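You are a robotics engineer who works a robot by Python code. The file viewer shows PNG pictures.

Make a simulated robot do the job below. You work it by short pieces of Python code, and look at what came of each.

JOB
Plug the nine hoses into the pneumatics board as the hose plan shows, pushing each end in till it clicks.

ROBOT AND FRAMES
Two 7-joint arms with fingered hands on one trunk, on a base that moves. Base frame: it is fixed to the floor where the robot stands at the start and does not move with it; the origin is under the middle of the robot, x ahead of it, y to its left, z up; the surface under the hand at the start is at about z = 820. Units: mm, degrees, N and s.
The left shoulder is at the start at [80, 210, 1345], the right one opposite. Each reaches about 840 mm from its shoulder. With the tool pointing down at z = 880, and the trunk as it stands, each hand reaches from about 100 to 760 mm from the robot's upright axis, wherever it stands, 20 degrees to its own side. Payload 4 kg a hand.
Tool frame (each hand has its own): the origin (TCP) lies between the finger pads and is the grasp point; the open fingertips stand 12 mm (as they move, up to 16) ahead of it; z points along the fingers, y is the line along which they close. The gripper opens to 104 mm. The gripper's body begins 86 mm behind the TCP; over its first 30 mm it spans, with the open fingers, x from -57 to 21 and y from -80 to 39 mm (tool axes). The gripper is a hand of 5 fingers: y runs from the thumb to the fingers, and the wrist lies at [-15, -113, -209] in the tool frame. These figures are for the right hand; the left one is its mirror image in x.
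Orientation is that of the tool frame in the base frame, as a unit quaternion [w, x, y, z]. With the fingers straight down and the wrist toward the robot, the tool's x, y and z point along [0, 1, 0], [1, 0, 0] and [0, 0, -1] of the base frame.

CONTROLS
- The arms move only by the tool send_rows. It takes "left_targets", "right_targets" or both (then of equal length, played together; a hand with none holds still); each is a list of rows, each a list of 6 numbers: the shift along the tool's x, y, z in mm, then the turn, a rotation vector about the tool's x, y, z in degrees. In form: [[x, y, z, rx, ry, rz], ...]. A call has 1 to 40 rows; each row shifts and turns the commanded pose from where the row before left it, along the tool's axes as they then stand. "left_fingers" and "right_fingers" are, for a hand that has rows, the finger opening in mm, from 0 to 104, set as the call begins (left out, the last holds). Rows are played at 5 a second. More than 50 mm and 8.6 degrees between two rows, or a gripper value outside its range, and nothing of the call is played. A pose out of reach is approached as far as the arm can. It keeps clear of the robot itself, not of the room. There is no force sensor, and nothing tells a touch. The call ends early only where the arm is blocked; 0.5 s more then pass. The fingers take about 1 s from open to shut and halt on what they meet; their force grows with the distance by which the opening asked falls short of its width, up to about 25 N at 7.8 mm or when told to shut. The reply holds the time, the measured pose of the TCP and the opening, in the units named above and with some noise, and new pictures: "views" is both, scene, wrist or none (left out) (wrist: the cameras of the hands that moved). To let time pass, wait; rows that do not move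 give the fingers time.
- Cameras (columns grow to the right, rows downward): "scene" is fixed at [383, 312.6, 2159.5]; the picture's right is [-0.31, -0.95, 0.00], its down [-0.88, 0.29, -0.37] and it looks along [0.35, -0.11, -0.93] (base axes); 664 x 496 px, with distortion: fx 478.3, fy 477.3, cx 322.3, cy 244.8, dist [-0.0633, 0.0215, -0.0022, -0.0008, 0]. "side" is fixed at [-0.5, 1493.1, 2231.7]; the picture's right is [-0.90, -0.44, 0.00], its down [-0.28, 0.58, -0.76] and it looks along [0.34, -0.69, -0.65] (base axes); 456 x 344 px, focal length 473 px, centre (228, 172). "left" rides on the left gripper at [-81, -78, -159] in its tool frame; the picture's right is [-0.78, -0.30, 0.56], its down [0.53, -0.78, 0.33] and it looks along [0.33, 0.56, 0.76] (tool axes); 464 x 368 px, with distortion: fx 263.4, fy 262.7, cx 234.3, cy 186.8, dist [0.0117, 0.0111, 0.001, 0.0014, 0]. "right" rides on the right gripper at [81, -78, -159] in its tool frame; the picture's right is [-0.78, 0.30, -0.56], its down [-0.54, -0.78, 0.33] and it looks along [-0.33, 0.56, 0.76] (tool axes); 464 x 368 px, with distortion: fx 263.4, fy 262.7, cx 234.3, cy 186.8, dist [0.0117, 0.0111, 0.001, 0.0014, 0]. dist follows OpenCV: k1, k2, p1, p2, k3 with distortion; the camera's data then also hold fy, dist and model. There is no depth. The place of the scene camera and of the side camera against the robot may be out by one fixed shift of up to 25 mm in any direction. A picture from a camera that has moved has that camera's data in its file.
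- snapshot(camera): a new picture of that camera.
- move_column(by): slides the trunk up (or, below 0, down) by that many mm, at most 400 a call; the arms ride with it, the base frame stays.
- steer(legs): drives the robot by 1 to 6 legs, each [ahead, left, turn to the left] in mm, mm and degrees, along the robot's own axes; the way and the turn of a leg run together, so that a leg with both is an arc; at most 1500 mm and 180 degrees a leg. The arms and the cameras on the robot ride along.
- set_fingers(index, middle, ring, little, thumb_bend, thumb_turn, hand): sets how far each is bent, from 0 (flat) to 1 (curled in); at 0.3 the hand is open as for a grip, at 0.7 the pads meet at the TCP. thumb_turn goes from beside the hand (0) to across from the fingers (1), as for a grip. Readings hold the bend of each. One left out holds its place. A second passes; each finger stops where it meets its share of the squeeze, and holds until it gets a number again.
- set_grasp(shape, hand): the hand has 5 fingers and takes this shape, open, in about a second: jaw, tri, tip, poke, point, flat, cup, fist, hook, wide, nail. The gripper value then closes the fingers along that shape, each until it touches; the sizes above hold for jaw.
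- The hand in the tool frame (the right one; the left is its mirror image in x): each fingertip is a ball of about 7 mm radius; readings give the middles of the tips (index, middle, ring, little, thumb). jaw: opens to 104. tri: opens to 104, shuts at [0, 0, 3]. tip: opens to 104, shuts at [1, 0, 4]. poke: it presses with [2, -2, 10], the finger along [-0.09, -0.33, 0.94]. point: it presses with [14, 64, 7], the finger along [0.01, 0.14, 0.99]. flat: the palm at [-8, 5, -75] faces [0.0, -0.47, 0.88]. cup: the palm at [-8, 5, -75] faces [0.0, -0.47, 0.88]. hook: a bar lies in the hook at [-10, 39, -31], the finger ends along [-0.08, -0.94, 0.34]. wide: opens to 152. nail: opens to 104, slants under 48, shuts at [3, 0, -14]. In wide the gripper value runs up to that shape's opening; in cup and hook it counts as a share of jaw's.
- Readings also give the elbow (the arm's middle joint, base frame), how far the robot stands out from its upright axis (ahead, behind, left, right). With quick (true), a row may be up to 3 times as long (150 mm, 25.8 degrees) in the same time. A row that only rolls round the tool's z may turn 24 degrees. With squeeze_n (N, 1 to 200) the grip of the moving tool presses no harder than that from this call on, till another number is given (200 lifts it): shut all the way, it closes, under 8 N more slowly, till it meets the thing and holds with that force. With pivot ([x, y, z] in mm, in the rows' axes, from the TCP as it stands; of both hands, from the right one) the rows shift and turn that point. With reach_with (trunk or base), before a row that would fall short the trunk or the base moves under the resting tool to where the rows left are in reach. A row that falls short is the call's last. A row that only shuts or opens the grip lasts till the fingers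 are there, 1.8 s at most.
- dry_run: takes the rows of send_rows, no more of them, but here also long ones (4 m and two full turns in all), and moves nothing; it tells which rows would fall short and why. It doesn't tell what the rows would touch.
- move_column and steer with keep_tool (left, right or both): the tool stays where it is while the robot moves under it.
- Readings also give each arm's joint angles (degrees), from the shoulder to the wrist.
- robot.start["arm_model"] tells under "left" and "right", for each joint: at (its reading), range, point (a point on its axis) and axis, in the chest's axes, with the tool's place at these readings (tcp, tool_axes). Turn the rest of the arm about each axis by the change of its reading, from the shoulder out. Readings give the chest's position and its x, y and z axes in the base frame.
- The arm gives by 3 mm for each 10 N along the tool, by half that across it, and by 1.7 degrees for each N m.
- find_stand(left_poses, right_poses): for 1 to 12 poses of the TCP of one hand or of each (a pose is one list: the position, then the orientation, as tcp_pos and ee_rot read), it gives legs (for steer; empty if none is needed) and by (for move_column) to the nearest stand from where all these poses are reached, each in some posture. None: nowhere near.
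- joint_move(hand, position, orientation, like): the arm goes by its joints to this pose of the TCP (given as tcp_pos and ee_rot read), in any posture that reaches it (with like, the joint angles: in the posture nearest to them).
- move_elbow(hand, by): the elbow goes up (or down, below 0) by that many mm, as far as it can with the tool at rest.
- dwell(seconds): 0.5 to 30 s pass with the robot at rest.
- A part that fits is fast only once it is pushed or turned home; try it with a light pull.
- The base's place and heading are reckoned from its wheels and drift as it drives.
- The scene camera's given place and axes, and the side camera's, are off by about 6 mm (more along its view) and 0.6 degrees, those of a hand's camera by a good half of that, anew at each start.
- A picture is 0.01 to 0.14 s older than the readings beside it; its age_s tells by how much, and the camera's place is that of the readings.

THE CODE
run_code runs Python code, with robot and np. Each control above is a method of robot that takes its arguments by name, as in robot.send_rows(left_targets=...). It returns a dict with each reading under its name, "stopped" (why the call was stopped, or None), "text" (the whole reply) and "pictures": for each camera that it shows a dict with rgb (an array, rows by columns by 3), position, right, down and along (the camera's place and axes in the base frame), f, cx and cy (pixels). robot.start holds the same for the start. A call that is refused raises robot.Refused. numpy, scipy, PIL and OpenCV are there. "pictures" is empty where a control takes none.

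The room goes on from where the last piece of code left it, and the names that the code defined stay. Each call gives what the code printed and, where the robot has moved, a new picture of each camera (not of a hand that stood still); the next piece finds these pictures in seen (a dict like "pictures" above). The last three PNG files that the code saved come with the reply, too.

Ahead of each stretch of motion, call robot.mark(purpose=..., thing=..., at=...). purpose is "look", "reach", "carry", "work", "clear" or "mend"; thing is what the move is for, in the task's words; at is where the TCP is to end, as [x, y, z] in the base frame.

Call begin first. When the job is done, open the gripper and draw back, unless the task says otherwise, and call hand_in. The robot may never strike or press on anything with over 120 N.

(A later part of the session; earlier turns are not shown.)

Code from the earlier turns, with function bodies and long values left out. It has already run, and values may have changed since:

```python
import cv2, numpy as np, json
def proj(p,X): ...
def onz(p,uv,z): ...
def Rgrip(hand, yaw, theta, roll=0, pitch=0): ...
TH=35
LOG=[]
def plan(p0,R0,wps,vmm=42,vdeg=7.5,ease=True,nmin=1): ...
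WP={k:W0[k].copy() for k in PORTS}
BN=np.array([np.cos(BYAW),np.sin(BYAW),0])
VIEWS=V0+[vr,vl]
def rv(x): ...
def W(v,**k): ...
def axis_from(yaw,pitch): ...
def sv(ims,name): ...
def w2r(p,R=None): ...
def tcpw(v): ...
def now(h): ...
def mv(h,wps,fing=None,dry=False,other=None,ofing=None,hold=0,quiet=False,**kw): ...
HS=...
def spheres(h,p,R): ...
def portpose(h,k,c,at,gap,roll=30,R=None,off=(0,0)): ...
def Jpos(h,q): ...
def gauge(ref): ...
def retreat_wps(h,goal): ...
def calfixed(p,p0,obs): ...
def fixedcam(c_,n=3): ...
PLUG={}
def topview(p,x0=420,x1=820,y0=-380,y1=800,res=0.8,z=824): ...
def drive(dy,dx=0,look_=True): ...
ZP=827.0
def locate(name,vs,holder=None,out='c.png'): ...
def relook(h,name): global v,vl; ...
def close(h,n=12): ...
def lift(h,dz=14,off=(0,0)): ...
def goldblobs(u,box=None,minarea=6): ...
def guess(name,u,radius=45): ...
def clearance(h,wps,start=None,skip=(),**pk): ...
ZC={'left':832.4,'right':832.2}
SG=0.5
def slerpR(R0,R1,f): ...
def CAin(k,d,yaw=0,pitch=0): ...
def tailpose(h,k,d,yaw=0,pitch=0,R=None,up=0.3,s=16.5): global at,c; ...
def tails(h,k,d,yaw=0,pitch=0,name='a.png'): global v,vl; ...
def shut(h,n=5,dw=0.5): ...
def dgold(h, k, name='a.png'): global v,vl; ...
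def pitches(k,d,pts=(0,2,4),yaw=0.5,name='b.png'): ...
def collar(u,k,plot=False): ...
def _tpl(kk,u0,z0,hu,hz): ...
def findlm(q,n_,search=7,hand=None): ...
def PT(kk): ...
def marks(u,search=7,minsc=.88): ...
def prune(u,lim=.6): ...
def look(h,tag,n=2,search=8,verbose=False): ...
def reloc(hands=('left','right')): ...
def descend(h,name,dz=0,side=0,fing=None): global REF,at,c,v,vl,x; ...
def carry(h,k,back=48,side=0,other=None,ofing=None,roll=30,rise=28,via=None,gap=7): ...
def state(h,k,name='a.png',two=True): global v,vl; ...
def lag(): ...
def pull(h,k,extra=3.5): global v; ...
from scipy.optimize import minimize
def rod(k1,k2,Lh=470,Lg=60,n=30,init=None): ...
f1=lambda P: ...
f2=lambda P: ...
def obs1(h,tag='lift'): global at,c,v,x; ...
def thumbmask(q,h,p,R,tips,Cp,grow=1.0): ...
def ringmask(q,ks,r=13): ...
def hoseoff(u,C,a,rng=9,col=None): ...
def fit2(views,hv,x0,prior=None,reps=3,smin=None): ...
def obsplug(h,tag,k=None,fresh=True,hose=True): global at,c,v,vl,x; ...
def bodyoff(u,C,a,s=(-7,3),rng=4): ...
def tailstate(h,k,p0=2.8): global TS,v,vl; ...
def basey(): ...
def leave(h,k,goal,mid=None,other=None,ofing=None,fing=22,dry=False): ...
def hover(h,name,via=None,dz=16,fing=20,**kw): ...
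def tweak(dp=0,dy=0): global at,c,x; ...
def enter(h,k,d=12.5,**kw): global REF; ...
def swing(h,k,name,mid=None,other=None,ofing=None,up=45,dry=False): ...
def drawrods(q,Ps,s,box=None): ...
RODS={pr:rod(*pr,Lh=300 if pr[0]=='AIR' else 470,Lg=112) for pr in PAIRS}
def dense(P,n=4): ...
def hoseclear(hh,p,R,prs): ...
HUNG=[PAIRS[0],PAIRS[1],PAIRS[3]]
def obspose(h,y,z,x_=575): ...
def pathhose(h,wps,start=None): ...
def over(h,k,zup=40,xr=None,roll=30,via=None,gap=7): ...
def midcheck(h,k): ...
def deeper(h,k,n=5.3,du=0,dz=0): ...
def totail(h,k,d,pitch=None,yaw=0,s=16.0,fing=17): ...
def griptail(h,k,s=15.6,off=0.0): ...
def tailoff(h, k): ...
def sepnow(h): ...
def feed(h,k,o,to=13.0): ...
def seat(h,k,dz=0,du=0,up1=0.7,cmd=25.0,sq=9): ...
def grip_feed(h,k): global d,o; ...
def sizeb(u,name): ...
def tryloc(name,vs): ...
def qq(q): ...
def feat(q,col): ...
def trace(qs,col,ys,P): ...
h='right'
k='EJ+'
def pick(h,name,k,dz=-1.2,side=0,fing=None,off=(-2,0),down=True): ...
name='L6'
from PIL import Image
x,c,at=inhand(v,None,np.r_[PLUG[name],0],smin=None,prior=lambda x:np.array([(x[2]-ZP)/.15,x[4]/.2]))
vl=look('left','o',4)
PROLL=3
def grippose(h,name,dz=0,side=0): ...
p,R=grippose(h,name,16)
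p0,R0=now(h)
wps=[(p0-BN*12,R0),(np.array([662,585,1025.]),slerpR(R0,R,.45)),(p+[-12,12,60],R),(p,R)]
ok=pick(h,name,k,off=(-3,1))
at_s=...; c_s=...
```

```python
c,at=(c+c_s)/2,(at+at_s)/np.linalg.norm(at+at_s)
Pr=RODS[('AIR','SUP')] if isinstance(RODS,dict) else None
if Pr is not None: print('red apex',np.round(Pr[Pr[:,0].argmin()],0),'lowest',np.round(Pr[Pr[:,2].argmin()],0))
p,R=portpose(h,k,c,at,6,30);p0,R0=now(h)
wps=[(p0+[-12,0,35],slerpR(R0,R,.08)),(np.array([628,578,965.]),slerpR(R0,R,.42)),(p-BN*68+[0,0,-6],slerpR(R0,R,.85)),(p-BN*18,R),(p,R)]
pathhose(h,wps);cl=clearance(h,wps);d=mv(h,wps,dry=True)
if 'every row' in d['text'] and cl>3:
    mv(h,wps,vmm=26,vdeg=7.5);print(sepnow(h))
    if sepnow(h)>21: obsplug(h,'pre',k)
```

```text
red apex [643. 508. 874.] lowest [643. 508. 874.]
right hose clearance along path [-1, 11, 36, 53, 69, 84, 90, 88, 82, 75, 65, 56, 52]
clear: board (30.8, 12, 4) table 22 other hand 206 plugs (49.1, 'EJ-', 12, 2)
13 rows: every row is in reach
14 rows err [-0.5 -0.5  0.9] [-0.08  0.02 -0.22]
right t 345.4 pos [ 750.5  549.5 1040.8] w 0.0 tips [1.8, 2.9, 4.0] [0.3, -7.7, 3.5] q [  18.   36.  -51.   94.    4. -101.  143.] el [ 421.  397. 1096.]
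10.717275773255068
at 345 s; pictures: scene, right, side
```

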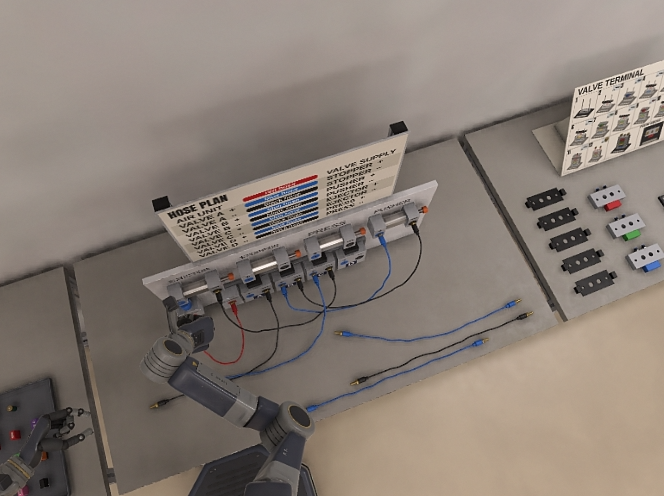

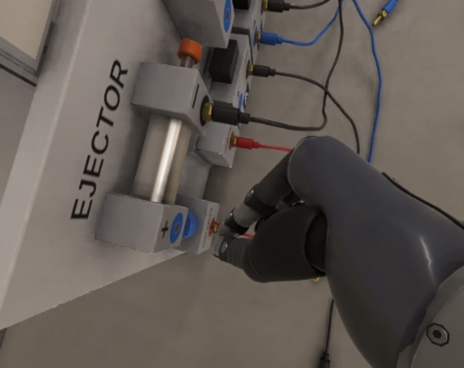

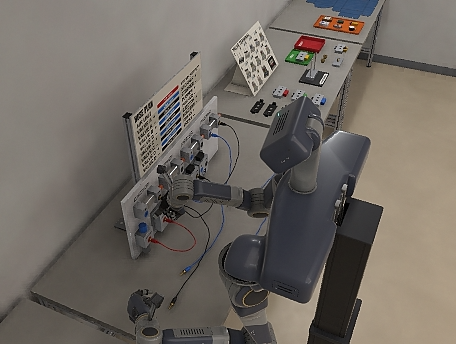

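```python
def vget(t,hand,tag=None):
    return [u for u in VIEWS if u.get('t')==t and u['hand']==hand and (tag is None or u['tag']==tag)][-1]
ims=[]
for t in (150.4,317.8):
    a_=vget(t,'right');b_=vget(t,'left')
    row=[]
    for u in (a_,b_):
        pw,Rw=tcpw(a_);uv=proj(W(u),pw-BN*25)[0];r=70 if u is a_ else 55
        im=cv2.getRectSubPix(np.ascontiguousarray(u['rgb']).astype(np.float32),(2*r,2*r),(float(uv[0]),float(uv[1])))
        row.append(cv2.resize(np.clip(im*1.3,0,255).astype(np.uint8),(600,600),interpolation=cv2.INTER_CUBIC))
    ims.append(np.hstack(row))
Image.fromarray(np.vstack(ims)).save('a.png')
Image.fromarray(np.hstack([cv2.resize(vget(t,'left')['rgb'].astype(np.uint8),None,fx=1.7,fy=1.7,interpolation=cv2.INTER_CUBIC) for t in (150.4,317.8)])).save('b.png')
vl=look('left','o',4);q=W(vl)
for cen,pts in goldblobs(vl): print(np.round(cen,1),np.round(onz(q,cen,ZP),1))
sv([cv2.resize(vl['rgb'],None,fx=2,fy=2,interpolation=cv2.INTER_CUBIC)],'c.png')
print(len(LOG),LOG[-1][0] if isinstance(LOG[-1],tuple) else type(LOG[-1]))
```

```text
[366.  161.1] [880.1 198.5 827. ]
[424.2 231.6] [636.1 197.6 827. ]
[301.3 251. ] [636.8 597.8 827. ]
[240.6 283.9] [602.6 735.8 827. ]
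[444.7 320.4] [465.3 355.4 827. ]
210 move right
at 348 s; pictures: a.png, b.png, c.png
```

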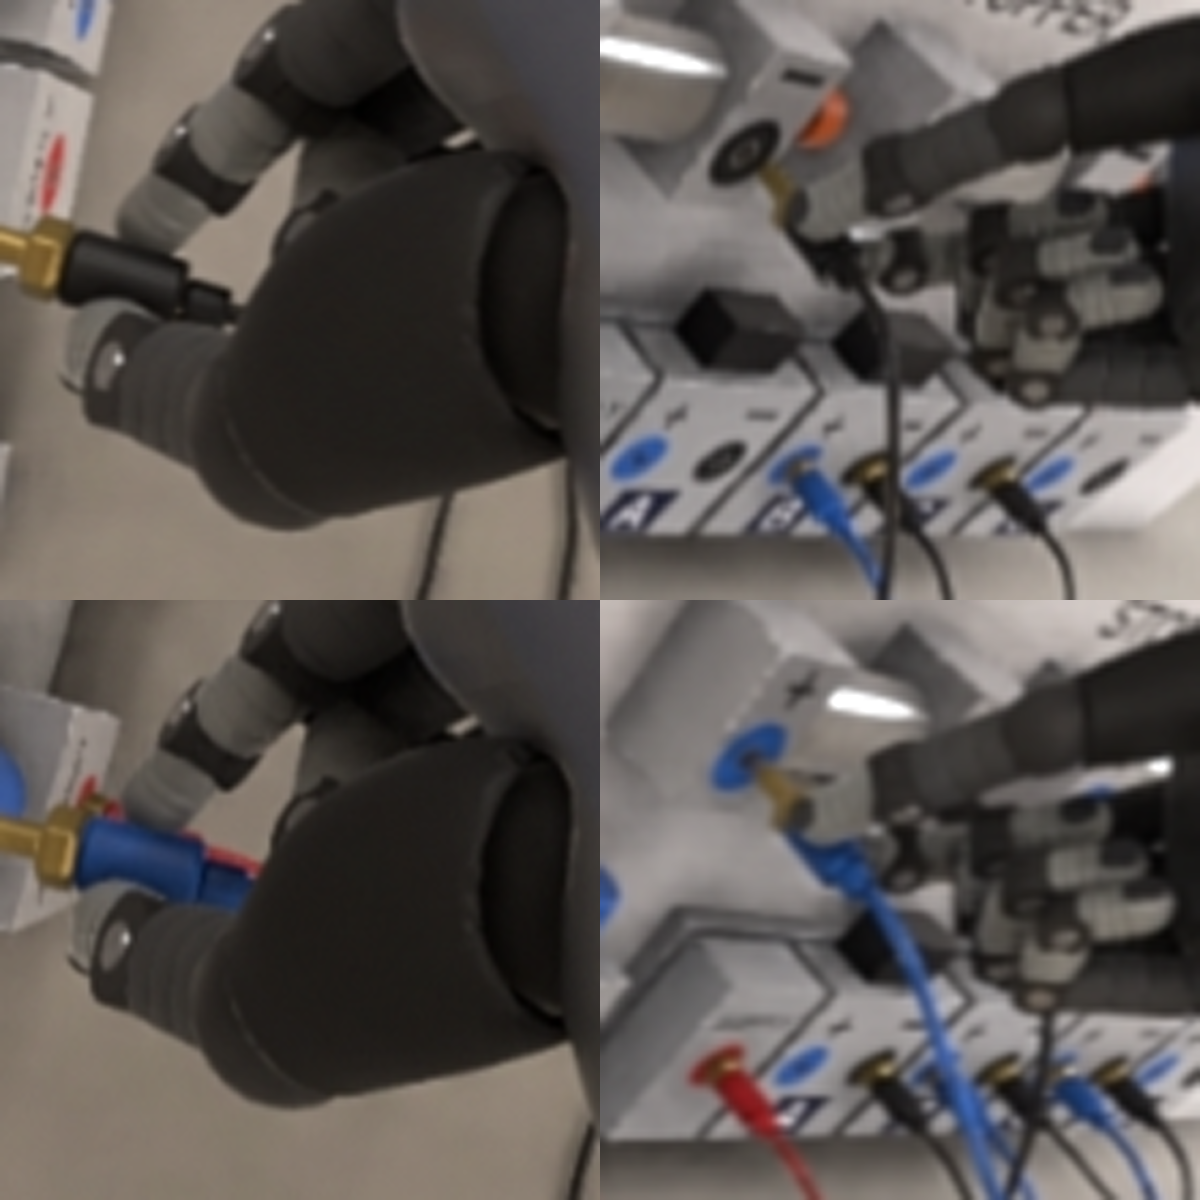

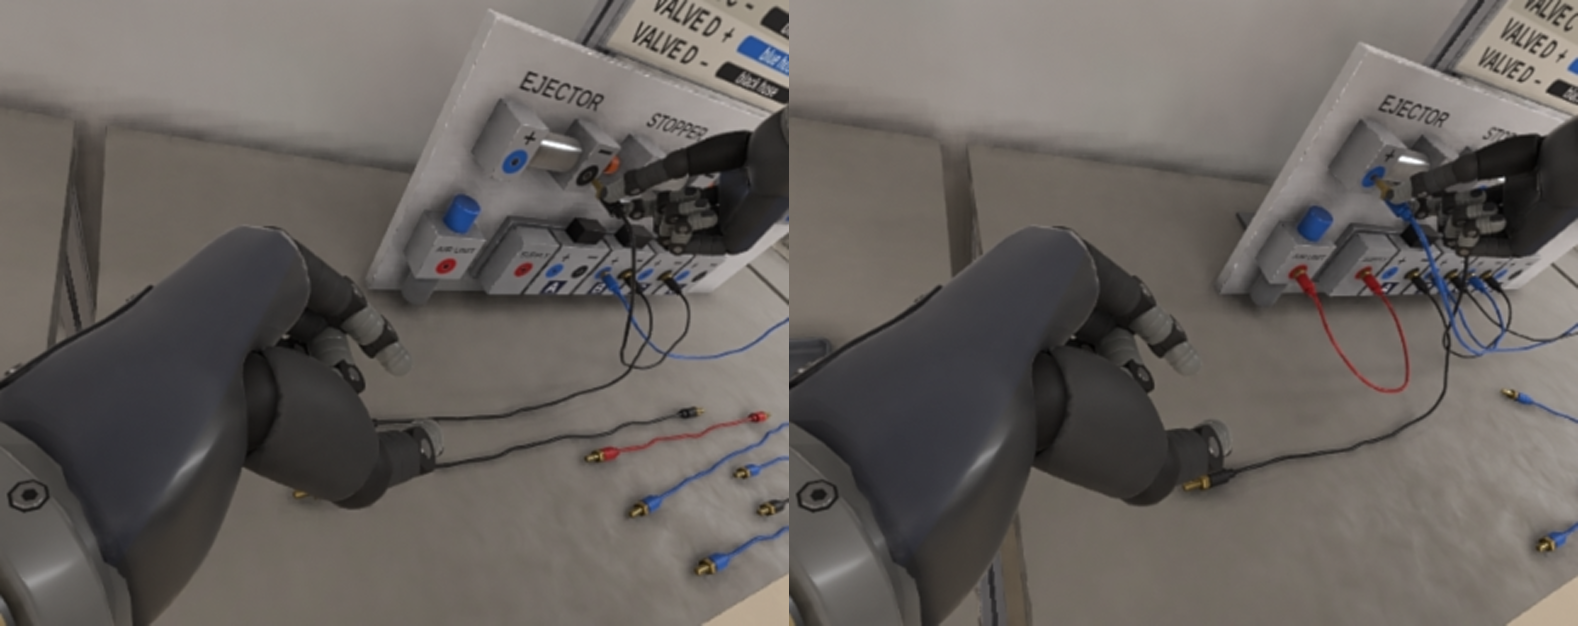

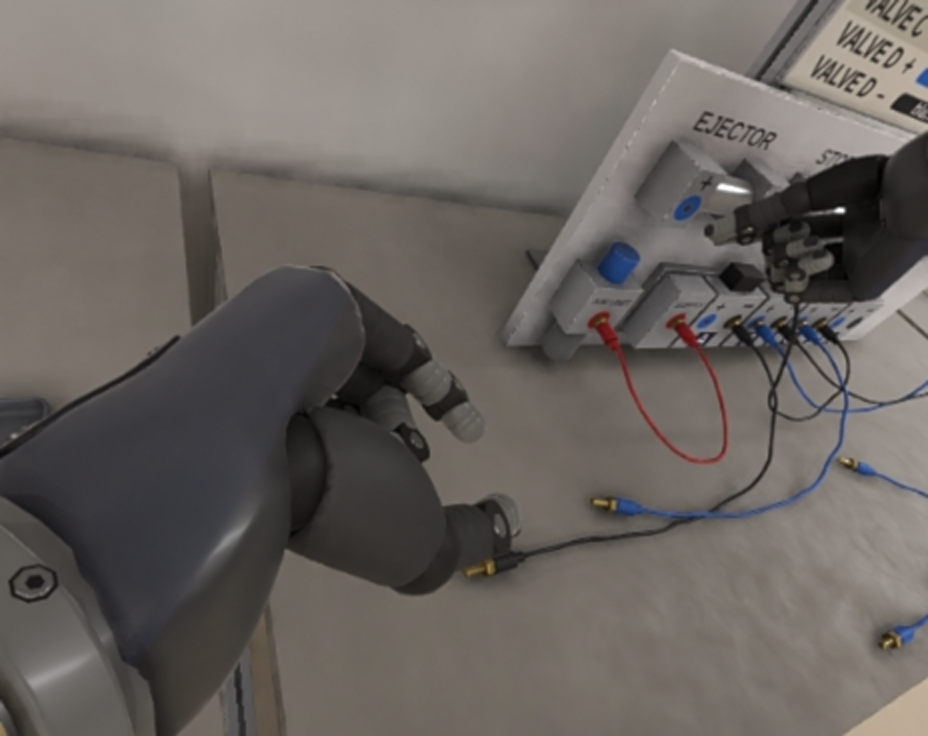

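```python
ts=[27.5,30.9,146.8,150.4,164.7,174.0,217.2,220.7,294.4,312.5,317.8,327.1,328.2,342.0]
ims=[]
for t in ts:
    u=vget(t,'right');im=np.clip(u['rgb'][195:275,175:275].astype(float)*1.35,0,255).astype(np.uint8)
    im=cv2.resize(im,None,fx=4,fy=4,interpolation=cv2.INTER_CUBIC).copy()
    cv2.putText(im,str(t),(5,22),cv2.FONT_HERSHEY_SIMPLEX,.7,(255,255,0),2)
    for gx in (100,200,300): cv2.line(im,(gx,0),(gx,8),(0,255,0),1)
    cv2.line(im,(0,165),(400,165),(0,255,0),1);cv2.line(im,(200,0),(200,320),(0,255,0),1)
    ims.append(im)
ims+=[np.zeros_like(ims[0])]*2
Image.fromarray(np.vstack([np.hstack(ims[i:i+4]) for i in range(0,16,4)])).save('a.png')
for e in LOG[-22:]:
    r=e[1];print(e[0],r['t'],r['right_bend'],np.round(r['right_tcp_pos'],0),r.get('right_width',None))
print([k_ for k_ in LOG[-1][1].keys()])
```

```text
move right 294.4 [0.66, 1.0, 1.0, 1.0, 0.66, 1.0] [531. 165. 847.] None
move right 300.3 [0.7, 0.97, 0.99, 0.99, 0.7, 1.0] [756. 110. 909.] None
move right 305.1 [0.62, 0.93, 0.95, 0.96, 0.63, 1.0] [509.  33. 933.] None
drive 307.9 [0.62, 0.93, 0.95, 0.96, 0.63, 1.0] [514. 469. 932.] None
move right 309.4 [0.62, 0.93, 0.95, 0.96, 0.63, 1.0] [521. 480. 848.] None
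move right 310.2 [0.62, 0.93, 0.95, 0.96, 0.63, 1.0] [520. 481. 832.] None
close 311.5 [0.66, 0.96, 0.98, 0.99, 0.66, 1.0] [519. 481. 831.] None
move right 312.5 [0.66, 0.98, 0.99, 1.0, 0.67, 1.0] [521. 480. 844.] None
move right 317.8 [0.66, 0.97, 0.99, 1.0, 0.67, 1.0] [ 751.  549. 1038.] None
move right 319.5 [0.69, 0.96, 0.98, 0.99, 0.7, 1.0] [ 764.  550. 1039.] None
move right 322.9 [0.63, 0.93, 0.95, 0.97, 0.62, 1.0] [664. 587. 846.] None
move right 324.1 [0.64, 0.93, 0.95, 0.97, 0.62, 1.0] [664. 586. 833.] None
move right 324.8 [0.63, 0.93, 0.95, 0.97, 0.62, 1.0] [663. 588. 833.] None
close 326.1 [0.66, 0.96, 0.98, 0.99, 0.67, 1.0] [664. 586. 833.] None
move right 327.1 [0.65, 0.98, 0.99, 1.0, 0.67, 1.0] [660. 588. 842.] None
move right 328.2 [0.65, 0.99, 1.0, 1.0, 0.67, 1.0] [656. 594. 858.] None
move right 331.5 [0.7, 0.96, 0.98, 0.99, 0.7, 1.0] [ 749.  549. 1040.] None
move right 338.8 [0.63, 0.93, 0.95, 0.96, 0.62, 1.0] [655. 581. 847.] None
move right 339.7 [0.63, 0.93, 0.95, 0.96, 0.62, 1.0] [654. 583. 833.] None
close 341.0 [0.66, 0.96, 0.98, 0.99, 0.65, 1.0] [655. 583. 832.] None
move right 342.0 [0.66, 0.98, 0.99, 1.0, 0.66, 1.0] [650. 584. 846.] None
move right 345.4 [0.69, 0.93, 0.95, 0.96, 0.7, 1.0] [ 750.  550. 1041.] None
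['stopped', 't', 'left_tcp_pos', 'left_ee_rot', 'left_gripper_width', 'left_shape', 'left_bend', 'left_fingertips', 'left_joint angles', 'left_elbow', 'right_tcp_pos', 'right_ee_rot', 'right_gripper_width', 'right_shape', 'right_bend', 'right_fingertips', 'right_joint angles', 'right_elbow', "right joints allow a turn about the tool's z of", 'trunk travel left (down, up)', 'robot x, y, heading', 'stands out', 'chest position', 'chest axes']
at 348 s; pictures: a.png
```

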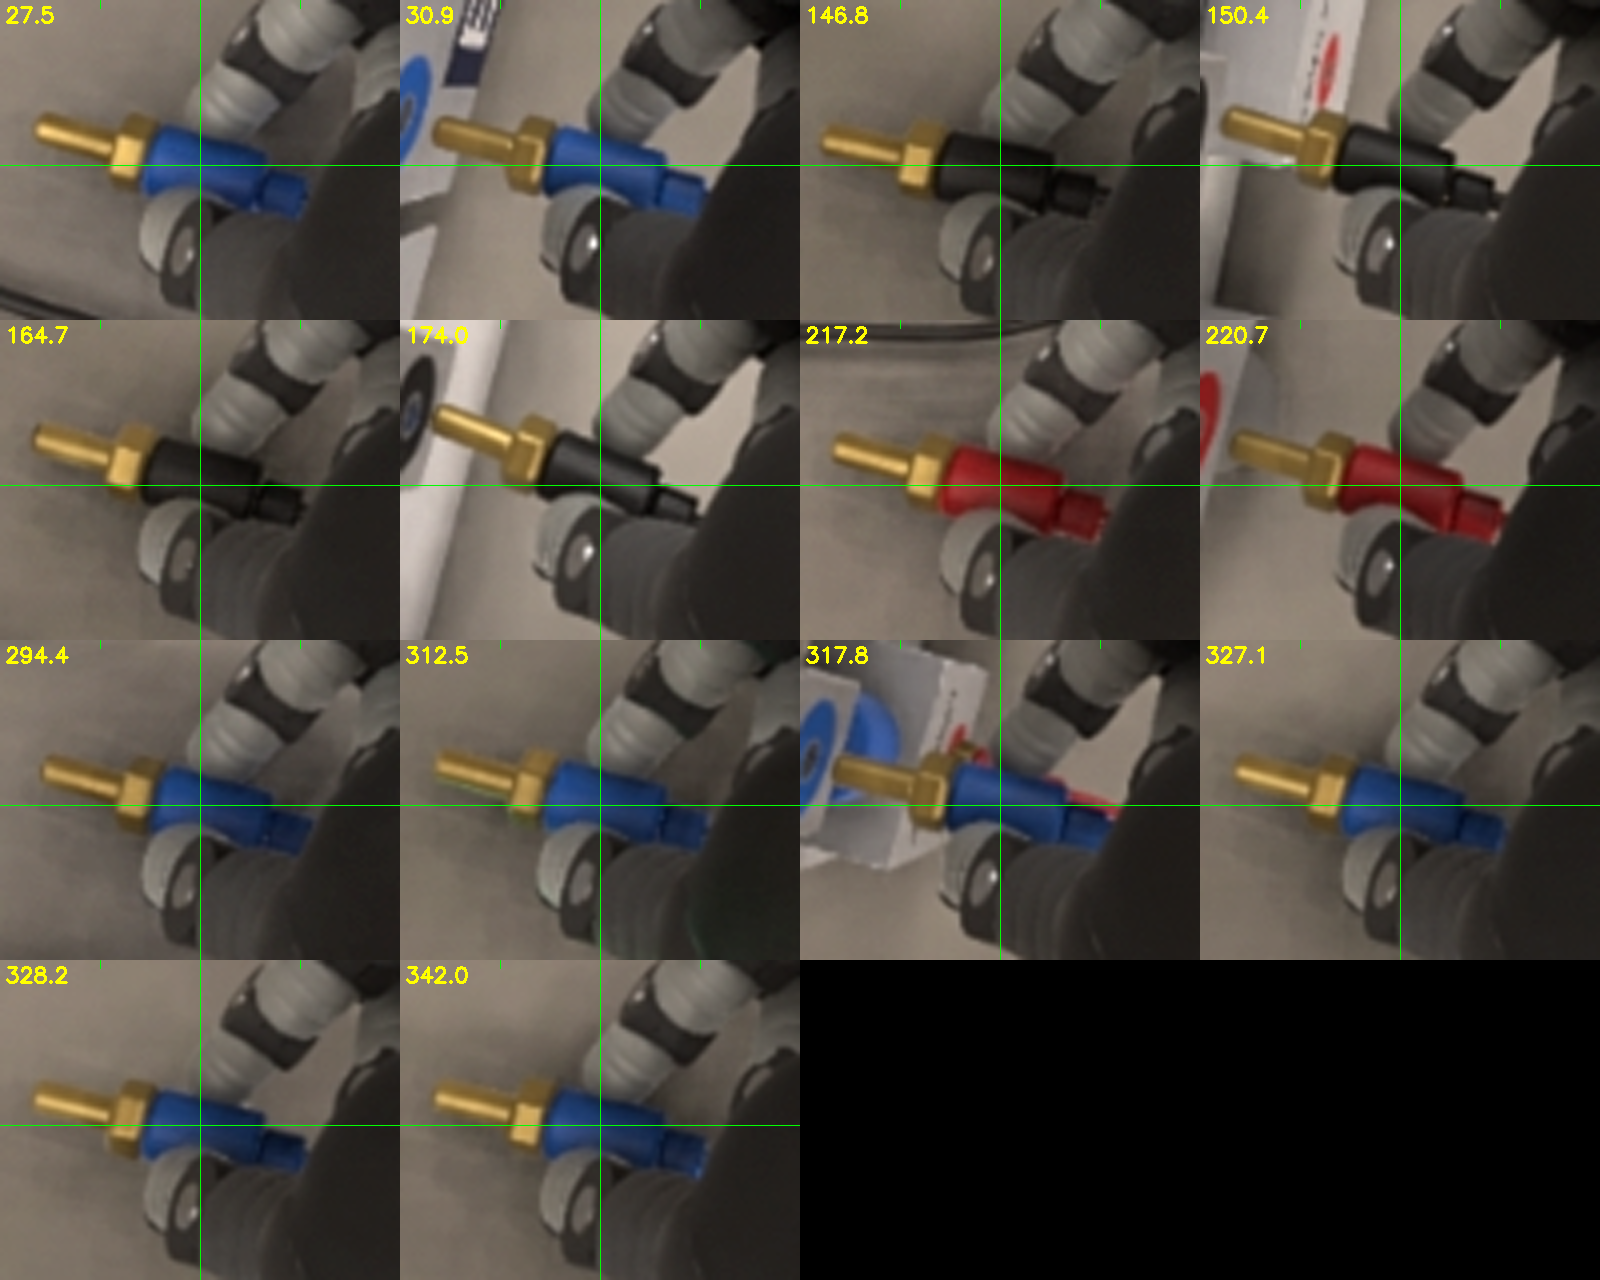

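```python
print(np.round(HS,1) if not isinstance(HS,dict) else HS)
p,R=grippose(h,'L6');X,rad=spheres(h,p,R);print(np.round(X[:,2]-rad-820.5,1))
ims=[]
for t in (324.1,339.7,342.0):
    a_=vget(t,'right');u=vget(t,'left');pw,Rw=tcpw(a_);uv=proj(W(u),pw+[0,-20,15])[0];r=50
    im=cv2.getRectSubPix(np.ascontiguousarray(u['rgb']).astype(np.float32),(2*r,2*r),(float(uv[0]),float(uv[1])))
    ims.append(cv2.resize(np.clip(im*1.4,0,255).astype(np.uint8),(600,600),interpolation=cv2.INTER_CUBIC))
Image.fromarray(np.hstack(ims)).save('a.png')
print(robot.start['text'][:2500])
```

```text
[[   1.   11.    4.    7.]
 [   2.   13.  -16.    9.]
 [   4.   22.  -40.   10.]
 [   8.   28.  -80.   14.]
 [   1.  -14.    3.    8.]
 [   1.  -16.  -20.   11.]
 [   2.  -25.  -55.   15.]
 [   0.  -10. -100.   24.]
 [ -35.  -10. -100.   24.]
 [ -35.   20.  -80.   20.]
 [ -10.   25.  -28.    9.]
 [ -27.   25.  -32.    9.]
 [ -43.   20.  -42.    9.]
 [ -27.    2.  -30.    9.]
 [ -43.    0.  -42.    9.]
 [ -15.  -70. -150.   45.]
 [ -15. -113. -209.   55.]
 [  84.  -84. -168.   28.]]
[  0.9  15.8  35.1  65.8   2.1  18.   43.6  69.5  49.5  35.5  18.1  11.6  10.9  11.2  11.9  84.  124.5 173.1]
t: 0.0
left_tcp_pos: [404.9, 434.7, 1330.9]
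left_ee_rot: [0.0, 0.707, 0.707, -0.002]
left_gripper_width: 103.8
left_shape: jaw
left_bend: [0.3, 0.3, 0.3, 0.3, 0.3, 0.97]
left_fingertips: [[-5.9, 58.2, 3.2], [10.7, 59.0, 4.3], [29.1, 60.3, -0.5], [42.9, 56.8, -19.6], [0.1, -59.2, 1.8]]
left_joint angles: [73.2, 79.8, -27.9, 96.1, 72.7, -115.4, 5.5]
left_elbow: [158.7, 493.4, 1273.4]
right_tcp_pos: [427.7, 15.8, 1372.2]
right_ee_rot: [0.0, 0.707, 0.707, -0.001]
right_gripper_width: 103.5
right_shape: jaw
right_bend: [0.3, 0.3, 0.3, 0.3, 0.3, 0.97]
right_fingertips: [[5.9, 58.0, 2.8], [-11.1, 59.1, 4.0], [-27.8, 58.6, 0.0], [-42.6, 57.1, -18.9], [-0.3, -58.7, 2.8]]
right_joint angles: [8.3, 112.5, -58.9, 90.9, 74.7, -115.4, 76.4]
right_elbow: [354.1, -269.7, 1451.6]
trunk travel left (down, up): [-720.0, 120.0]
robot x, y, heading: [1.8, -1.8, 0.0]
stands out: [504.0, 270.0, 555.0, 331.0]
chest position: [2.3, 1.0, 1345.6]
chest axes: [[1.0, 0.0, -0.0024], [0.0, 1.0, -0.0013], [0.0024, 0.0013, 1.0]]
at 348 s; pictures: a.png
```

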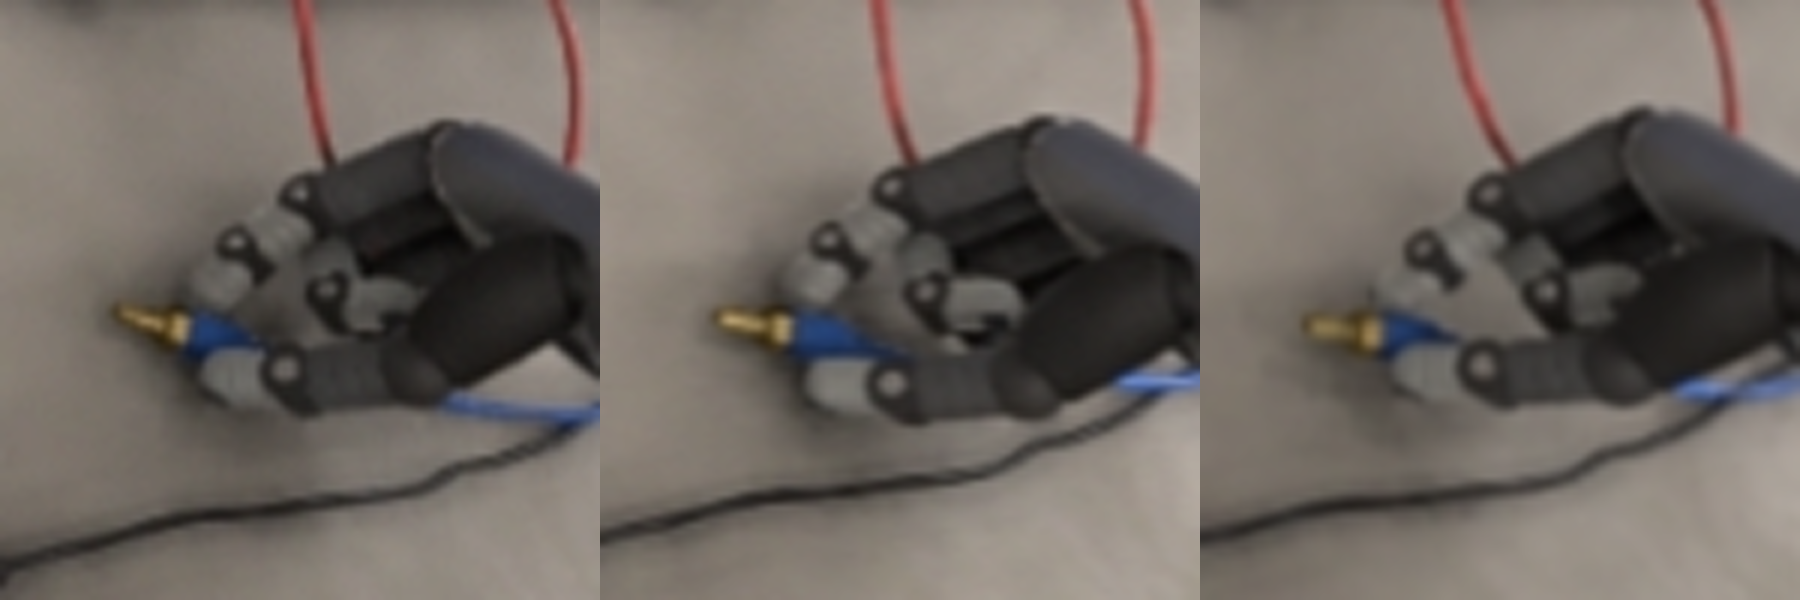

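```python
def rod2(A,ta,B,tb,Lh=470,Lg=60,n=40,init=None):
    # ta,tb: directions in which the hose leaves the two plugs; A None: free end
    ds=Lh/n;t=np.linspace(0,1,n+1)[:,None]
    P=init.copy() if init is not None else A+(B-A)*t+(ta*(1-t)+tb*t)*np.sin(np.pi*t)*110
    if init is not None: P+= (B-P[-1])*t**2
    P[:,2]=np.maximum(P[:,2],823)
    def full(z): return np.vstack([A-ta*ds/2,A+ta*ds/2,z.reshape(-1,3),B+tb*ds/2,B-tb*ds/2])
    def E(z):
        P=full(z);D=np.diff(P,axis=0);l=np.linalg.norm(D,axis=1);K=np.diff(D,axis=0)
        pen=np.maximum(823-P[:,2],0);e=.5*Lg**3*(K**2).sum()/ds**3+ds*P[:,2].sum()+.5*5000*((l-ds)**2).sum()+.5*200*(pen**2).sum()
        gD=5000*((l-ds)/l)[:,None]*D;gK=Lg**3*K/ds**3;gD[1:]+=gK;gD[:-1]-=gK;g=np.zeros_like(P);g[1:]+=gD;g[:-1]-=gD;g[:,2]+=ds-200*pen
        return e,g[2:-2].ravel()
    z0=((P[1:-2]+P[2:-1])/2).ravel()
    s=minimize(E,z0,jac=True,method='L-BFGS-B',options=dict(maxiter=8000,maxfun=12000,ftol=1e-15));Q=full(s.x)
    return np.vstack([A,(Q[1:-2]+Q[2:-1])/2,B]),Q
def endload(Q,Lh=470,n=40,arm=17.3):
    ds=Lh/n;T=np.diff(Q[::-1],axis=0)/ds;k1=np.cross(T[0],T[1])/ds;k2=np.cross(T[1],T[2])/ds
    return k1+(k1-k2)*(arm+ds/2)/ds     # moment/EI carried on to the pinch
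def pathload(h,k0,start,wps,cc=np.array([-.7,-1.2,5.6]),pr=True,Lg=60):
    s=1 if h=='right' else -1;aa=np.array([s*np.cos(np.radians(TH)),0,np.sin(np.radians(TH))]);cc=cc*[s,1,1]
    p,R=start;init=None;out=[];poses=[(p,R)]
    for row in plan(p,R,wps): p=p+R@row[:3];R=R@rv(np.array(row[3:]));poses.append((p,R))
    for p,R in poses:
        a=R@aa;B=p+R@cc-17.3*a;init,Q=rod2(WP[k0]-BN*35,-BN,B,-a,init=init,Lg=Lg);M=endload(Q)*1000
        y=R[:,1];out.append((p[2],M@y*s,M@np.cross(a,y)))
    out=np.array(out)
    if pr: print(' z    ',np.round(out[:,0]).astype(int));print(' pinch',np.round(out[:,1]).astype(int));print(' cross',np.round(out[:,2]).astype(int))
    return out,init
def cw(h,start,k,via=None,roll=30,back=48):
    s=1 if h=='right' else -1;aa=np.array([s*np.cos(np.radians(TH)),0,np.sin(np.radians(TH))])
    p,R=portpose(h,k,np.array([-.7*s,-1.2,5.6]),aa,7,roll);p0,R0=start
    return [(p0+(p-p0)*[0,.06,0]+[-3,0,28],slerpR(R0,R,.12))]+[(np.array(w,float),slerpR(R0,R,f)) for w,f in (via or [])]+[(p-BN*back+[0,0,6],slerpR(R0,R,.8)),(p-BN*18,R),(p,R)]
import time;t0=time.time()
print('try 3');st=tcpw(vget(342.0,'right'));pathload('right','C+',st,wps)
print('try 1');st=tcpw(vget(312.5,'right'));print(np.round(st[0]),np.degrees(np.arctan2(st[1][1,0],st[1][0,0])));pathload('right','C+',st,cw('right',st,'EJ+',via=[((560,520,960),.4)]))
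print('EJ-');st=tcpw(vget(146.8,'right'));pathload('right','C-',st,cw('right',st,'EJ-'))
print(time.time()-t0)
```

```text
try 3
 z     [ 845  861  888  915  938  958  976  995 1011 1025 1034 1039 1040 1040]
 pinch [18 24 31 36 40 42 43 43 44 44 44 43 42 41]
 cross [ -2  -4 -10 -19 -30 -44 -49 -53 -56 -59 -62 -65 -66 -65]
try 1
[521. 487. 845.] 113.30957115220166
 z     [ 845  850  862  878  897  918  939  958  975  993 1010 1026 1038 1045 1045 1043 1040 1039 1039]
 pinch [18 20 24 28 31 35 38 41 43 45 46 46 45 45 44 43 42 41 41]
 cross [  8   7   5   2  -1  -4  -9 -16 -24 -35 -39 -42 -46 -50 -54 -58 -62 -65 -64]
EJ-
 z     [ 845  853  869  891  917  945  973  999 1021 1037 1045 1044 1041 1039 1039]
 pinch [18 21 26 30 35 40 44 48 51 52 52 50 49 48 48]
 cross [ -2  -4  -7 -11 -15 -19 -23 -30 -36 -40 -43 -48 -51 -53 -53]
28.703080892562866
at 348 s; pictures: none, as the robot has not moved
```

```python
for i,e in enumerate(LOG):
    if e[0]=='close':
        for j in range(i-1,min(i+5,len(LOG))):
            r=LOG[j][1];hh=None
            for hh_ in('left','right'):
                if LOG[i][1][hh_+'_gripper_width']<15 and LOG[i][1][hh_+'_tcp_pos'][2]<840: hh=hh_
            if hh is None: break
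            T=np.array(r[hh+'_fingertips'])
            print('%-10s %6.1f %-5s w %5.1f'%(LOG[j][0],r['t'],hh,r[hh+'_gripper_width']),r[hh+'_bend'][:5],'z %.0f'%r[hh+'_tcp_pos'][2],'sep %.1f'%np.linalg.norm(T[0]-T[4]),T[0],T[4],np.round(r[hh+'_joint angles']).astype(int))
        else: print()
```

```text
-15.3   2.3] [-18   6   4  71  23 -31  18]
move right  146.8 right w   7.1 [0.65, 0.98, 0.99, 1.0, 0.65] z 844 sep 25.6 [ 1.6 10.4  5.6] [  0.4 -15.    2.6] [-18   5   4  74  21 -33  21]
move right  150.4 right w   7.0 [0.65, 0.98, 0.99, 1.0, 0.66] z 1039 sep 25.6 [ 1.3 11.1  5. ] [  0.3 -14.4   3.3] [-21  28  10  94 -22 -99 116]
move right  152.2 right w   8.1 [0.66, 1.0, 1.0, 1.0, 0.65] z 1040 sep 23.6 [ 1.  10.6  4. ] [  0.7 -13.    3.7] [-19  32  11  89 -20 -98 111]

move right  162.4 right w  20.8 [0.62, 0.93, 0.95, 0.96, 0.63] z 832 sep 35.0 [ 0.2 17.4  4.6] [  1.  -17.6   3.1] [-25   5  -3  72  12 -29  34]
close       163.1 right w   8.6 [0.64, 0.93, 0.95, 0.96, 0.67] z 832 sep 25.8 [ 1.4 12.5  3.8] [  0.9 -13.3   2.5] [-25   5  -3  72  12 -29  34]
dwell       163.6 right w  10.2 [0.65, 0.95, 0.98, 0.99, 0.67] z 832 sep 23.6 [ 1.2 12.   3.4] [  0.6 -11.6   2.6] [-25   5  -3  72  12 -29  34]
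move right  164.7 right w  11.0 [0.65, 0.98, 0.99, 1.0, 0.67] z 844 sep 24.7 [ 1.6 13.4  3.8] [  0.2 -11.2   2.9] [-25   4  -3  75  12 -31  34]
move right  167.6 right w  10.7 [0.65, 0.99, 1.0, 1.0, 0.67] z 1048 sep 25.9 [ 1.6 13.4  3.8] [  2.5 -12.5   3.2] [-26   1  -9 118 -30 -85 120]
drive       170.0 right w  11.1 [0.66, 0.98, 1.0, 1.0, 0.67] z 1048 sep 24.6 [ 0.8 12.   4.5] [  2.5 -12.5   3.2] [-26   1 -10 118 -30 -85 120]

move left   187.1 left  w  20.3 [0.63, 0.93, 0.95, 0.96, 0.63] z 832 sep 30.5 [-0.5 14.8  4.2] [ -1.6 -15.7   3. ] [ 34 -10 -44  83  26 -33   3]
close       188.0 left  w  11.9 [0.66, 0.94, 0.96, 0.97, 0.66] z 832 sep 25.8 [-1.5 12.6  4.8] [ -1.  -13.2   3.4] [ 34 -11 -44  83  26 -33   3]
dwell       188.5 left  w  11.4 [0.66, 0.97, 0.99, 1.0, 0.66] z 832 sep 25.8 [-1.5 12.6  4.8] [ -1.  -13.2   3.4] [ 34 -11 -44  83  26 -33   3]
move left   189.4 left  w  10.0 [0.65, 0.98, 0.99, 1.0, 0.67] z 844 sep 26.0 [-0.6 13.6  4. ] [  0.5 -12.4   3.2] [ 34 -12 -43  86  25 -36   4]
move left   194.8 left  w   8.7 [0.65, 0.99, 1.0, 1.0, 0.68] z 909 sep 26.2 [-0.6 13.6  4. ] [ -0.6 -12.6   3.1] [  5  19 -26  80 -13 -80 137]
move left   196.3 left  w   8.9 [0.65, 0.99, 1.0, 1.0, 0.67] z 910 sep 24.2 [-1.5 12.7  3.8] [  1.7 -11.3   2.7] [  5  23 -26  76 -10 -81 133]

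move right  214.9 right w  17.8 [0.62, 0.93, 0.95, 0.96, 0.63] z 832 sep 31.8 [-0.1 16.1  4.2] [  0.1 -15.7   3.3] [ 12   0  32  77  51 -75 -46]
close       215.6 right w  11.6 [0.66, 0.93, 0.95, 0.96, 0.64] z 831 sep 27.0 [ 0.9 12.4  3.7] [  0.6 -14.6   3.2] [ 12   0  32  77  51 -75 -46]
dwell       216.1 right w  10.1 [0.66, 0.96, 0.98, 0.99, 0.64] z 831 sep 24.3 [0.6 9.7 4.2] [  1.5 -14.5   1.7] [ 12   0  32  77  51 -75 -46]
move right  217.2 right w  11.1 [0.66, 0.98, 1.0, 1.0, 0.65] z 844 sep 25.6 [ 1.5 11.1  3.9] [  0.1 -14.4   3. ] [ 12  -1  32  80  50 -76 -43]
move right  220.7 right w  10.7 [0.66, 0.97, 0.99, 1.0, 0.65] z 909 sep 24.8 [ 1.5 11.1  3.9] [  1.2 -13.7   2.9] [ 14  20 -45  82 -10 -78 142]
move right  222.3 right w  10.1 [0.66, 1.0, 1.0, 1.0, 0.65] z 908 sep 24.0 [ 1.5 11.1  3.9] [ -0.5 -12.7   1.8] [ 12  23 -44  78  -7 -78 141]

move left   239.6 left  w  18.6 [0.63, 0.93, 0.95, 0.96, 0.63] z 833 sep 33.2 [-0.3 15.7  3.8] [ -1.6 -17.4   2.5] [  2  -7  -5  83  49 -56 -30]
close       240.5 left  w   8.2 [0.65, 0.94, 0.96, 0.97, 0.68] z 833 sep 23.6 [-1.4 11.8  4. ] [ -2.2 -11.8   4.1] [  2  -7  -5  83  49 -57 -30]
dwell       241.0 left  w   5.6 [0.65, 0.97, 0.99, 1.0, 0.68] z 833 sep 22.7 [-0.4 10.8  5.2] [ -2.2 -11.8   4.1] [  2  -7  -5  83  49 -56 -30]
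move left   242.2 left  w   6.5 [0.64, 0.97, 0.99, 1.0, 0.68] z 844 sep 22.8 [-1.  11.7  5.6] [ -1.3 -11.    3.6] [  2  -7  -5  86  48 -58 -28]
move left   247.0 left  w   4.1 [0.64, 0.97, 0.99, 1.0, 0.69] z 913 sep 23.4 [-1.  11.7  5.6] [ -2.3 -11.6   4.4] [ 29  24 -64  84  -4 -80 149]
move left   247.8 left  w   4.0 [0.64, 0.97, 0.99, 1.0, 0.69] z 910 sep 23.4 [-1.  11.7  5.6] [ -2.3 -11.6   4.4] [ 34  21 -61  85   2 -75 144]

move left   267.1 left  w  18.8 [0.62, 0.93, 0.95, 0.96, 0.63] z 831 sep 32.8 [-0.1 15.6  4.2] [ -1.2 -17.2   3. ] [ 21  -2 -65  77 -24 -30  78]
close       268.4 left  w  11.5 [0.66, 0.96, 0.98, 0.99, 0.67] z 832 sep 24.4 [-0.2 12.2  2.5] [ -2.8 -12.1   3.1] [ 20  -2 -66  77 -24 -30  79]
move left   269.6 left  w  10.4 [0.65, 0.98, 0.99, 1.0, 0.67] z 843 sep 24.8 [-0.7 13.4  4.2] [ -1.4 -11.4   3.2] [ 21  -4 -63  81 -22 -32  73]
move left   274.6 left  w   9.3 [0.65, 0.97, 0.99, 1.0, 0.67] z 908 sep 26.4 [-0.7 13.4  4.2] [ -2.2 -13.    3.6] [ 31  18 -42  83  -7 -73 125]
move left   276.3 left  w   8.1 [0.65, 1.0, 1.0, 1.0, 0.68] z 910 sep 24.2 [-0.7 13.4  4.2] [  0.3 -10.8   3.6] [ 32  21 -43  81  -2 -72 121]
totail      278.6 left  w  14.3 [0.63, 0.92, 0.95, 0.96, 0.64] z 907 sep 31.9 [-0.5 14.3  3.3] [  0.1 -17.6   2.5] [ 34  16 -43  85  -6 -72 123]

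move right  292.2 right w  18.7 [0.63, 0.93, 0.95, 0.96, 0.63] z 831 sep 30.5 [ 0.6 14.7  3.6] [  0.4 -15.8   3.5] [ 13 -24  -8  94  47 -42 -24]
close       293.3 right w  10.5 [0.66, 0.96, 0.98, 0.99, 0.66] z 831 sep 24.4 [ 0.8 12.1  3.8] [  0.1 -12.3   2.5] [ 13 -24  -8  94  47 -42 -24]
move right  294.4 right w  10.0 [0.66, 1.0, 1.0, 1.0, 0.66] z 847 sep 23.9 [ 1.2 11.5  3.8] [  0.1 -12.3   2.5] [ 13 -24  -8  97  45 -44 -21]
move right  300.3 right w   0.0 [0.7, 0.97, 0.99, 0.99, 0.7] z 909 sep 11.1 [1.2 4.7 3.9] [-0.3 -6.2  2.5] [ -1  24 -32  73 -23 -82 140]
move right  305.1 right w  18.6 [0.62, 0.93, 0.95, 0.96, 0.63] z 933 sep 34.5 [ 0.7 16.3  3.6] [ -0.2 -18.2   2.7] [  16   -2   20   98   50 -104  -45]
drive       307.9 right w  18.6 [0.62, 0.93, 0.95, 0.96, 0.63] z 932 sep 34.5 [ 0.7 16.3  3.6] [ -0.2 -18.2   2.7] [  16   -2   20   98   50 -104  -45]

move right  310.2 right w  19.3 [0.62, 0.93, 0.95, 0.96, 0.63] z 832 sep 33.8 [ 0.7 16.3  3.6] [  1.7 -17.5   3.1] [ 16  -7  18  82  52 -84 -54]
close       311.5 right w  10.6 [0.66, 0.96, 0.98, 0.99, 0.66] z 831 sep 23.6 [ 0.8 10.6  4. ] [  1.9 -12.9   2.8] [ 16  -7  18  82  51 -84 -54]
move right  312.5 right w   9.6 [0.66, 0.98, 0.99, 1.0, 0.67] z 844 sep 24.7 [ 0.6 11.5  3.2] [  0.8 -13.2   2.5] [ 16  -7  18  85  51 -85 -52]
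move right  317.8 right w   9.5 [0.66, 0.97, 0.99, 1.0, 0.67] z 1038 sep 24.7 [ 0.6 11.5  3.2] [  0.8 -13.2   2.5] [  3  28 -27  95  -8 -98 129]
move right  319.5 right w   0.0 [0.69, 0.96, 0.98, 0.99, 0.7] z 1039 sep 15.0 [1.2 7.5 4.5] [ 1.2 -7.4  3.2] [   2   34  -27   89   -6 -102  132]
move right  322.9 right w  19.2 [0.63, 0.93, 0.95, 0.97, 0.62] z 846 sep 34.2 [ 0.7 15.9  3.7] [ -0.3 -18.3   2.5] [ 17  -5 -25  86   6 -38  44]

move right  324.8 right w  21.5 [0.63, 0.93, 0.95, 0.97, 0.62] z 833 sep 34.3 [ 0.4 16.   3.5] [ -0.3 -18.3   2.5] [ 16  -6 -25  83   5 -31  43]
close       326.1 right w   7.4 [0.66, 0.96, 0.98, 0.99, 0.67] z 833 sep 24.5 [ 0.9 11.6  4.1] [ -0.2 -12.9   3.4] [ 16  -6 -25  83   5 -31  43]
move right  327.1 right w   8.1 [0.65, 0.98, 0.99, 1.0, 0.67] z 842 sep 24.5 [ 0.7 11.6  4.1] [ -0.2 -12.9   3.4] [ 16  -7 -25  86   4 -34  43]
move right  328.2 right w   5.5 [0.65, 0.99, 1.0, 1.0, 0.67] z 858 sep 25.0 [ 1.5 11.7  4.3] [ -0.2 -13.2   2.9] [ 16  -8 -26  89   2 -36  44]
move right  331.5 right w   0.0 [0.7, 0.96, 0.98, 0.99, 0.7] z 1040 sep 10.4 [8.  2.3 3.8] [ 0.2 -4.6  3.6] [  10   31  -39   95   -4 -100  137]
move right  338.8 right w  21.1 [0.63, 0.93, 0.95, 0.96, 0.62] z 847 sep 34.1 [ 0.7 15.9  3.8] [  0.  -18.2   3.4] [ 26  -8 -28  87  17 -36  24]

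move right  339.7 right w  21.1 [0.63, 0.93, 0.95, 0.96, 0.62] z 833 sep 34.1 [ 0.7 15.9  3.8] [  0.  -18.2   3.4] [ 25  -8 -28  84  18 -32  23]
close       341.0 right w   9.8 [0.66, 0.96, 0.98, 0.99, 0.65] z 832 sep 23.7 [ 0.7 10.3  3.8] [ -0.2 -13.4   2.6] [ 25  -8 -28  84  17 -32  23]
move right  342.0 right w   7.2 [0.66, 0.98, 0.99, 1.0, 0.66] z 846 sep 26.2 [ 0.8 11.5  4.9] [  0.3 -14.6   2.8] [ 25  -9 -28  87  16 -35  24]
move right  345.4 right w   0.0 [0.69, 0.93, 0.95, 0.96, 0.7] z 1041 sep 10.7 [1.8 2.9 4. ] [ 0.3 -7.7  3.5] [  18   36  -51   94    4 -101  143]
at 348 s; pictures: none, as the robot has not moved
```

```python
P2=RODS[('C-','EJ-')];P6=RODS[('C+','EJ+')]
def rel3(P): D=P-WP['B+'];return np.c_[-D@BN,P[:,1],P[:,2]]
print(np.round(np.c_[rel3(P2)[::2],rel3(P6)[::2]]).astype(int))
D=np.linalg.norm(P2[:,None]-P6[None],axis=2);print(D.min(),np.unravel_index(D.argmin(),D.shape))
u=vget(317.8,'left');im=cv2.resize(np.clip(u['rgb']*1.25,0,255).astype(np.uint8)[80:260,300:464],None,fx=5,fy=5,interpolation=cv2.INTER_CUBIC).copy();im0=im.copy()
for P,col in((P2,(0,255,0)),(P6,(255,255,0))):
    for uv in proj(W(u),P): cv2.circle(im,(int((uv[0]-300+.5)*5),int((uv[1]-80+.5)*5)),2,col,-1)
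Image.fromarray(np.hstack([im0,im])).save('a.png')
u=vget(317.8,'right');Image.fromarray(cv2.resize(np.clip(u['rgb']*1.25,0,255).astype(np.uint8),None,fx=2.4,fy=2.4,interpolation=cv2.INTER_CUBIC)).save('b.png')
cc=np.array([-.7,-1.2,5.6]);aa=np.array([np.cos(np.radians(TH)),0,np.sin(np.radians(TH))])
for roll in (30,40,50,60,70):
    p,R=portpose('right','EJ+',cc,aa,-15,roll)
    print(roll,hoseclear('right',p,R,HUNG)[0],hoseclear('right',p,R,[('C+','EJ+')])[0]);clearance('right',[(p,R)],start=(p-BN*10,R))
    d=mv('right',[portpose('right','EJ+',cc,aa,7,roll),(p,R)],dry=True)
print([j['range'] for j in robot.start['arm_model']['right']['joints']] if 'joints' in robot.start['arm_model']['right'] else robot.start['arm_model']['right'])
```

```text
[[  35  176  906   35  221  906]
 [  65  182  901   64  231  902]
 [  90  196  892   87  250  897]
 [ 111  217  883  104  275  892]
 [ 126  243  876  116  303  889]
 [ 137  272  874  123  334  890]
 [ 143  302  877  127  364  894]
 [ 145  332  885  128  395  903]
 [ 144  360  899  127  424  914]
 [ 139  386  917  124  451  929]
 [ 131  408  938  119  477  947]
 [ 120  427  961  111  500  967]
 [ 106  443  984  100  522  987]
 [  88  456 1007   85  541 1008]
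 [  64  465 1025   63  556 1026]
 [  35  471 1036   35  564 1036]]
17.443099059444425 (np.int64(16), np.int64(12))
30 (47, 'C-', 2) (7, 'C+', 13)
clear: board (10.3, 0, 4) table 204 other hand 262 plugs (42.2, 'EJ-', 0, 2)
1 rows: every row is in reach
40 (34, 'C-', 3) (6, 'C+', 13)
clear: board (10.3, 0, 4) table 201 other hand 282 plugs (30.8, 'EJ-', 0, 3)
2 rows: every row is in reach
50 (21, 'C-', 3) (5, 'C+', 13)
clear: board (10.3, 0, 4) table 196 other hand 286 plugs (19.1, 'EJ-', 0, 3)
6 rows: every row is in reach
60 (9, 'C-', 3) (2, 'C+', 12)
clear: board (10.3, 0, 4) table 191 other hand 287 plugs (10.1, 'EJ-', 0, 3)
7 rows: every row is in reach
70 (1, 'C-', 3) (-3, 'C+', 12)
clear: board (10.3, 0, 4) table 187 other hand 287 plugs (7.2, 'EJ-', 0, 3)
8 rows: every row is in reach
{'at': [8.25, 112.48, -58.93, 90.94, 74.69, -115.38, 76.37], 'range': [[-107.0, 107.0], [-66.0, 124.0], [-147.0, 147.0], [2.0, 147.0], [-164.0, 164.0], [-115.0, 115.0], [-172.0, 172.0]], 'point': [[76.7, -211.9, 70.0], [76.8, -211.8, 0.0], [159.0, -223.8, 34.6], [352.4, -269.2, 105.8], [325.6, -182.6, 143.2], [307.6, -3.6, 239.3], [349.9, -3.6, 183.6]], 'axis': [[0.0024, 0.0013, -1.0], [-0.1435, -0.9896, -0.0017], [0.9135, -0.1331, 0.3844], [-0.4001, -0.4648, 0.7899], [-0.0885, 0.8774, 0.4715], [0.7743, -0.2372, 0.5867], [0.6041, 0.0006, -0.7969]], 'slides': [False, False, False, False, False, False, False], 'tcp': [421.7, 11.6, 30.5], 'tool_axes': [[0.0009, 1.0, 0.0014], [1.0, -0.0009, 0.0029], [0.0029, 0.0014, -1.0]]}
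at 350 s; pictures: scene, side, a.png, b.png
```

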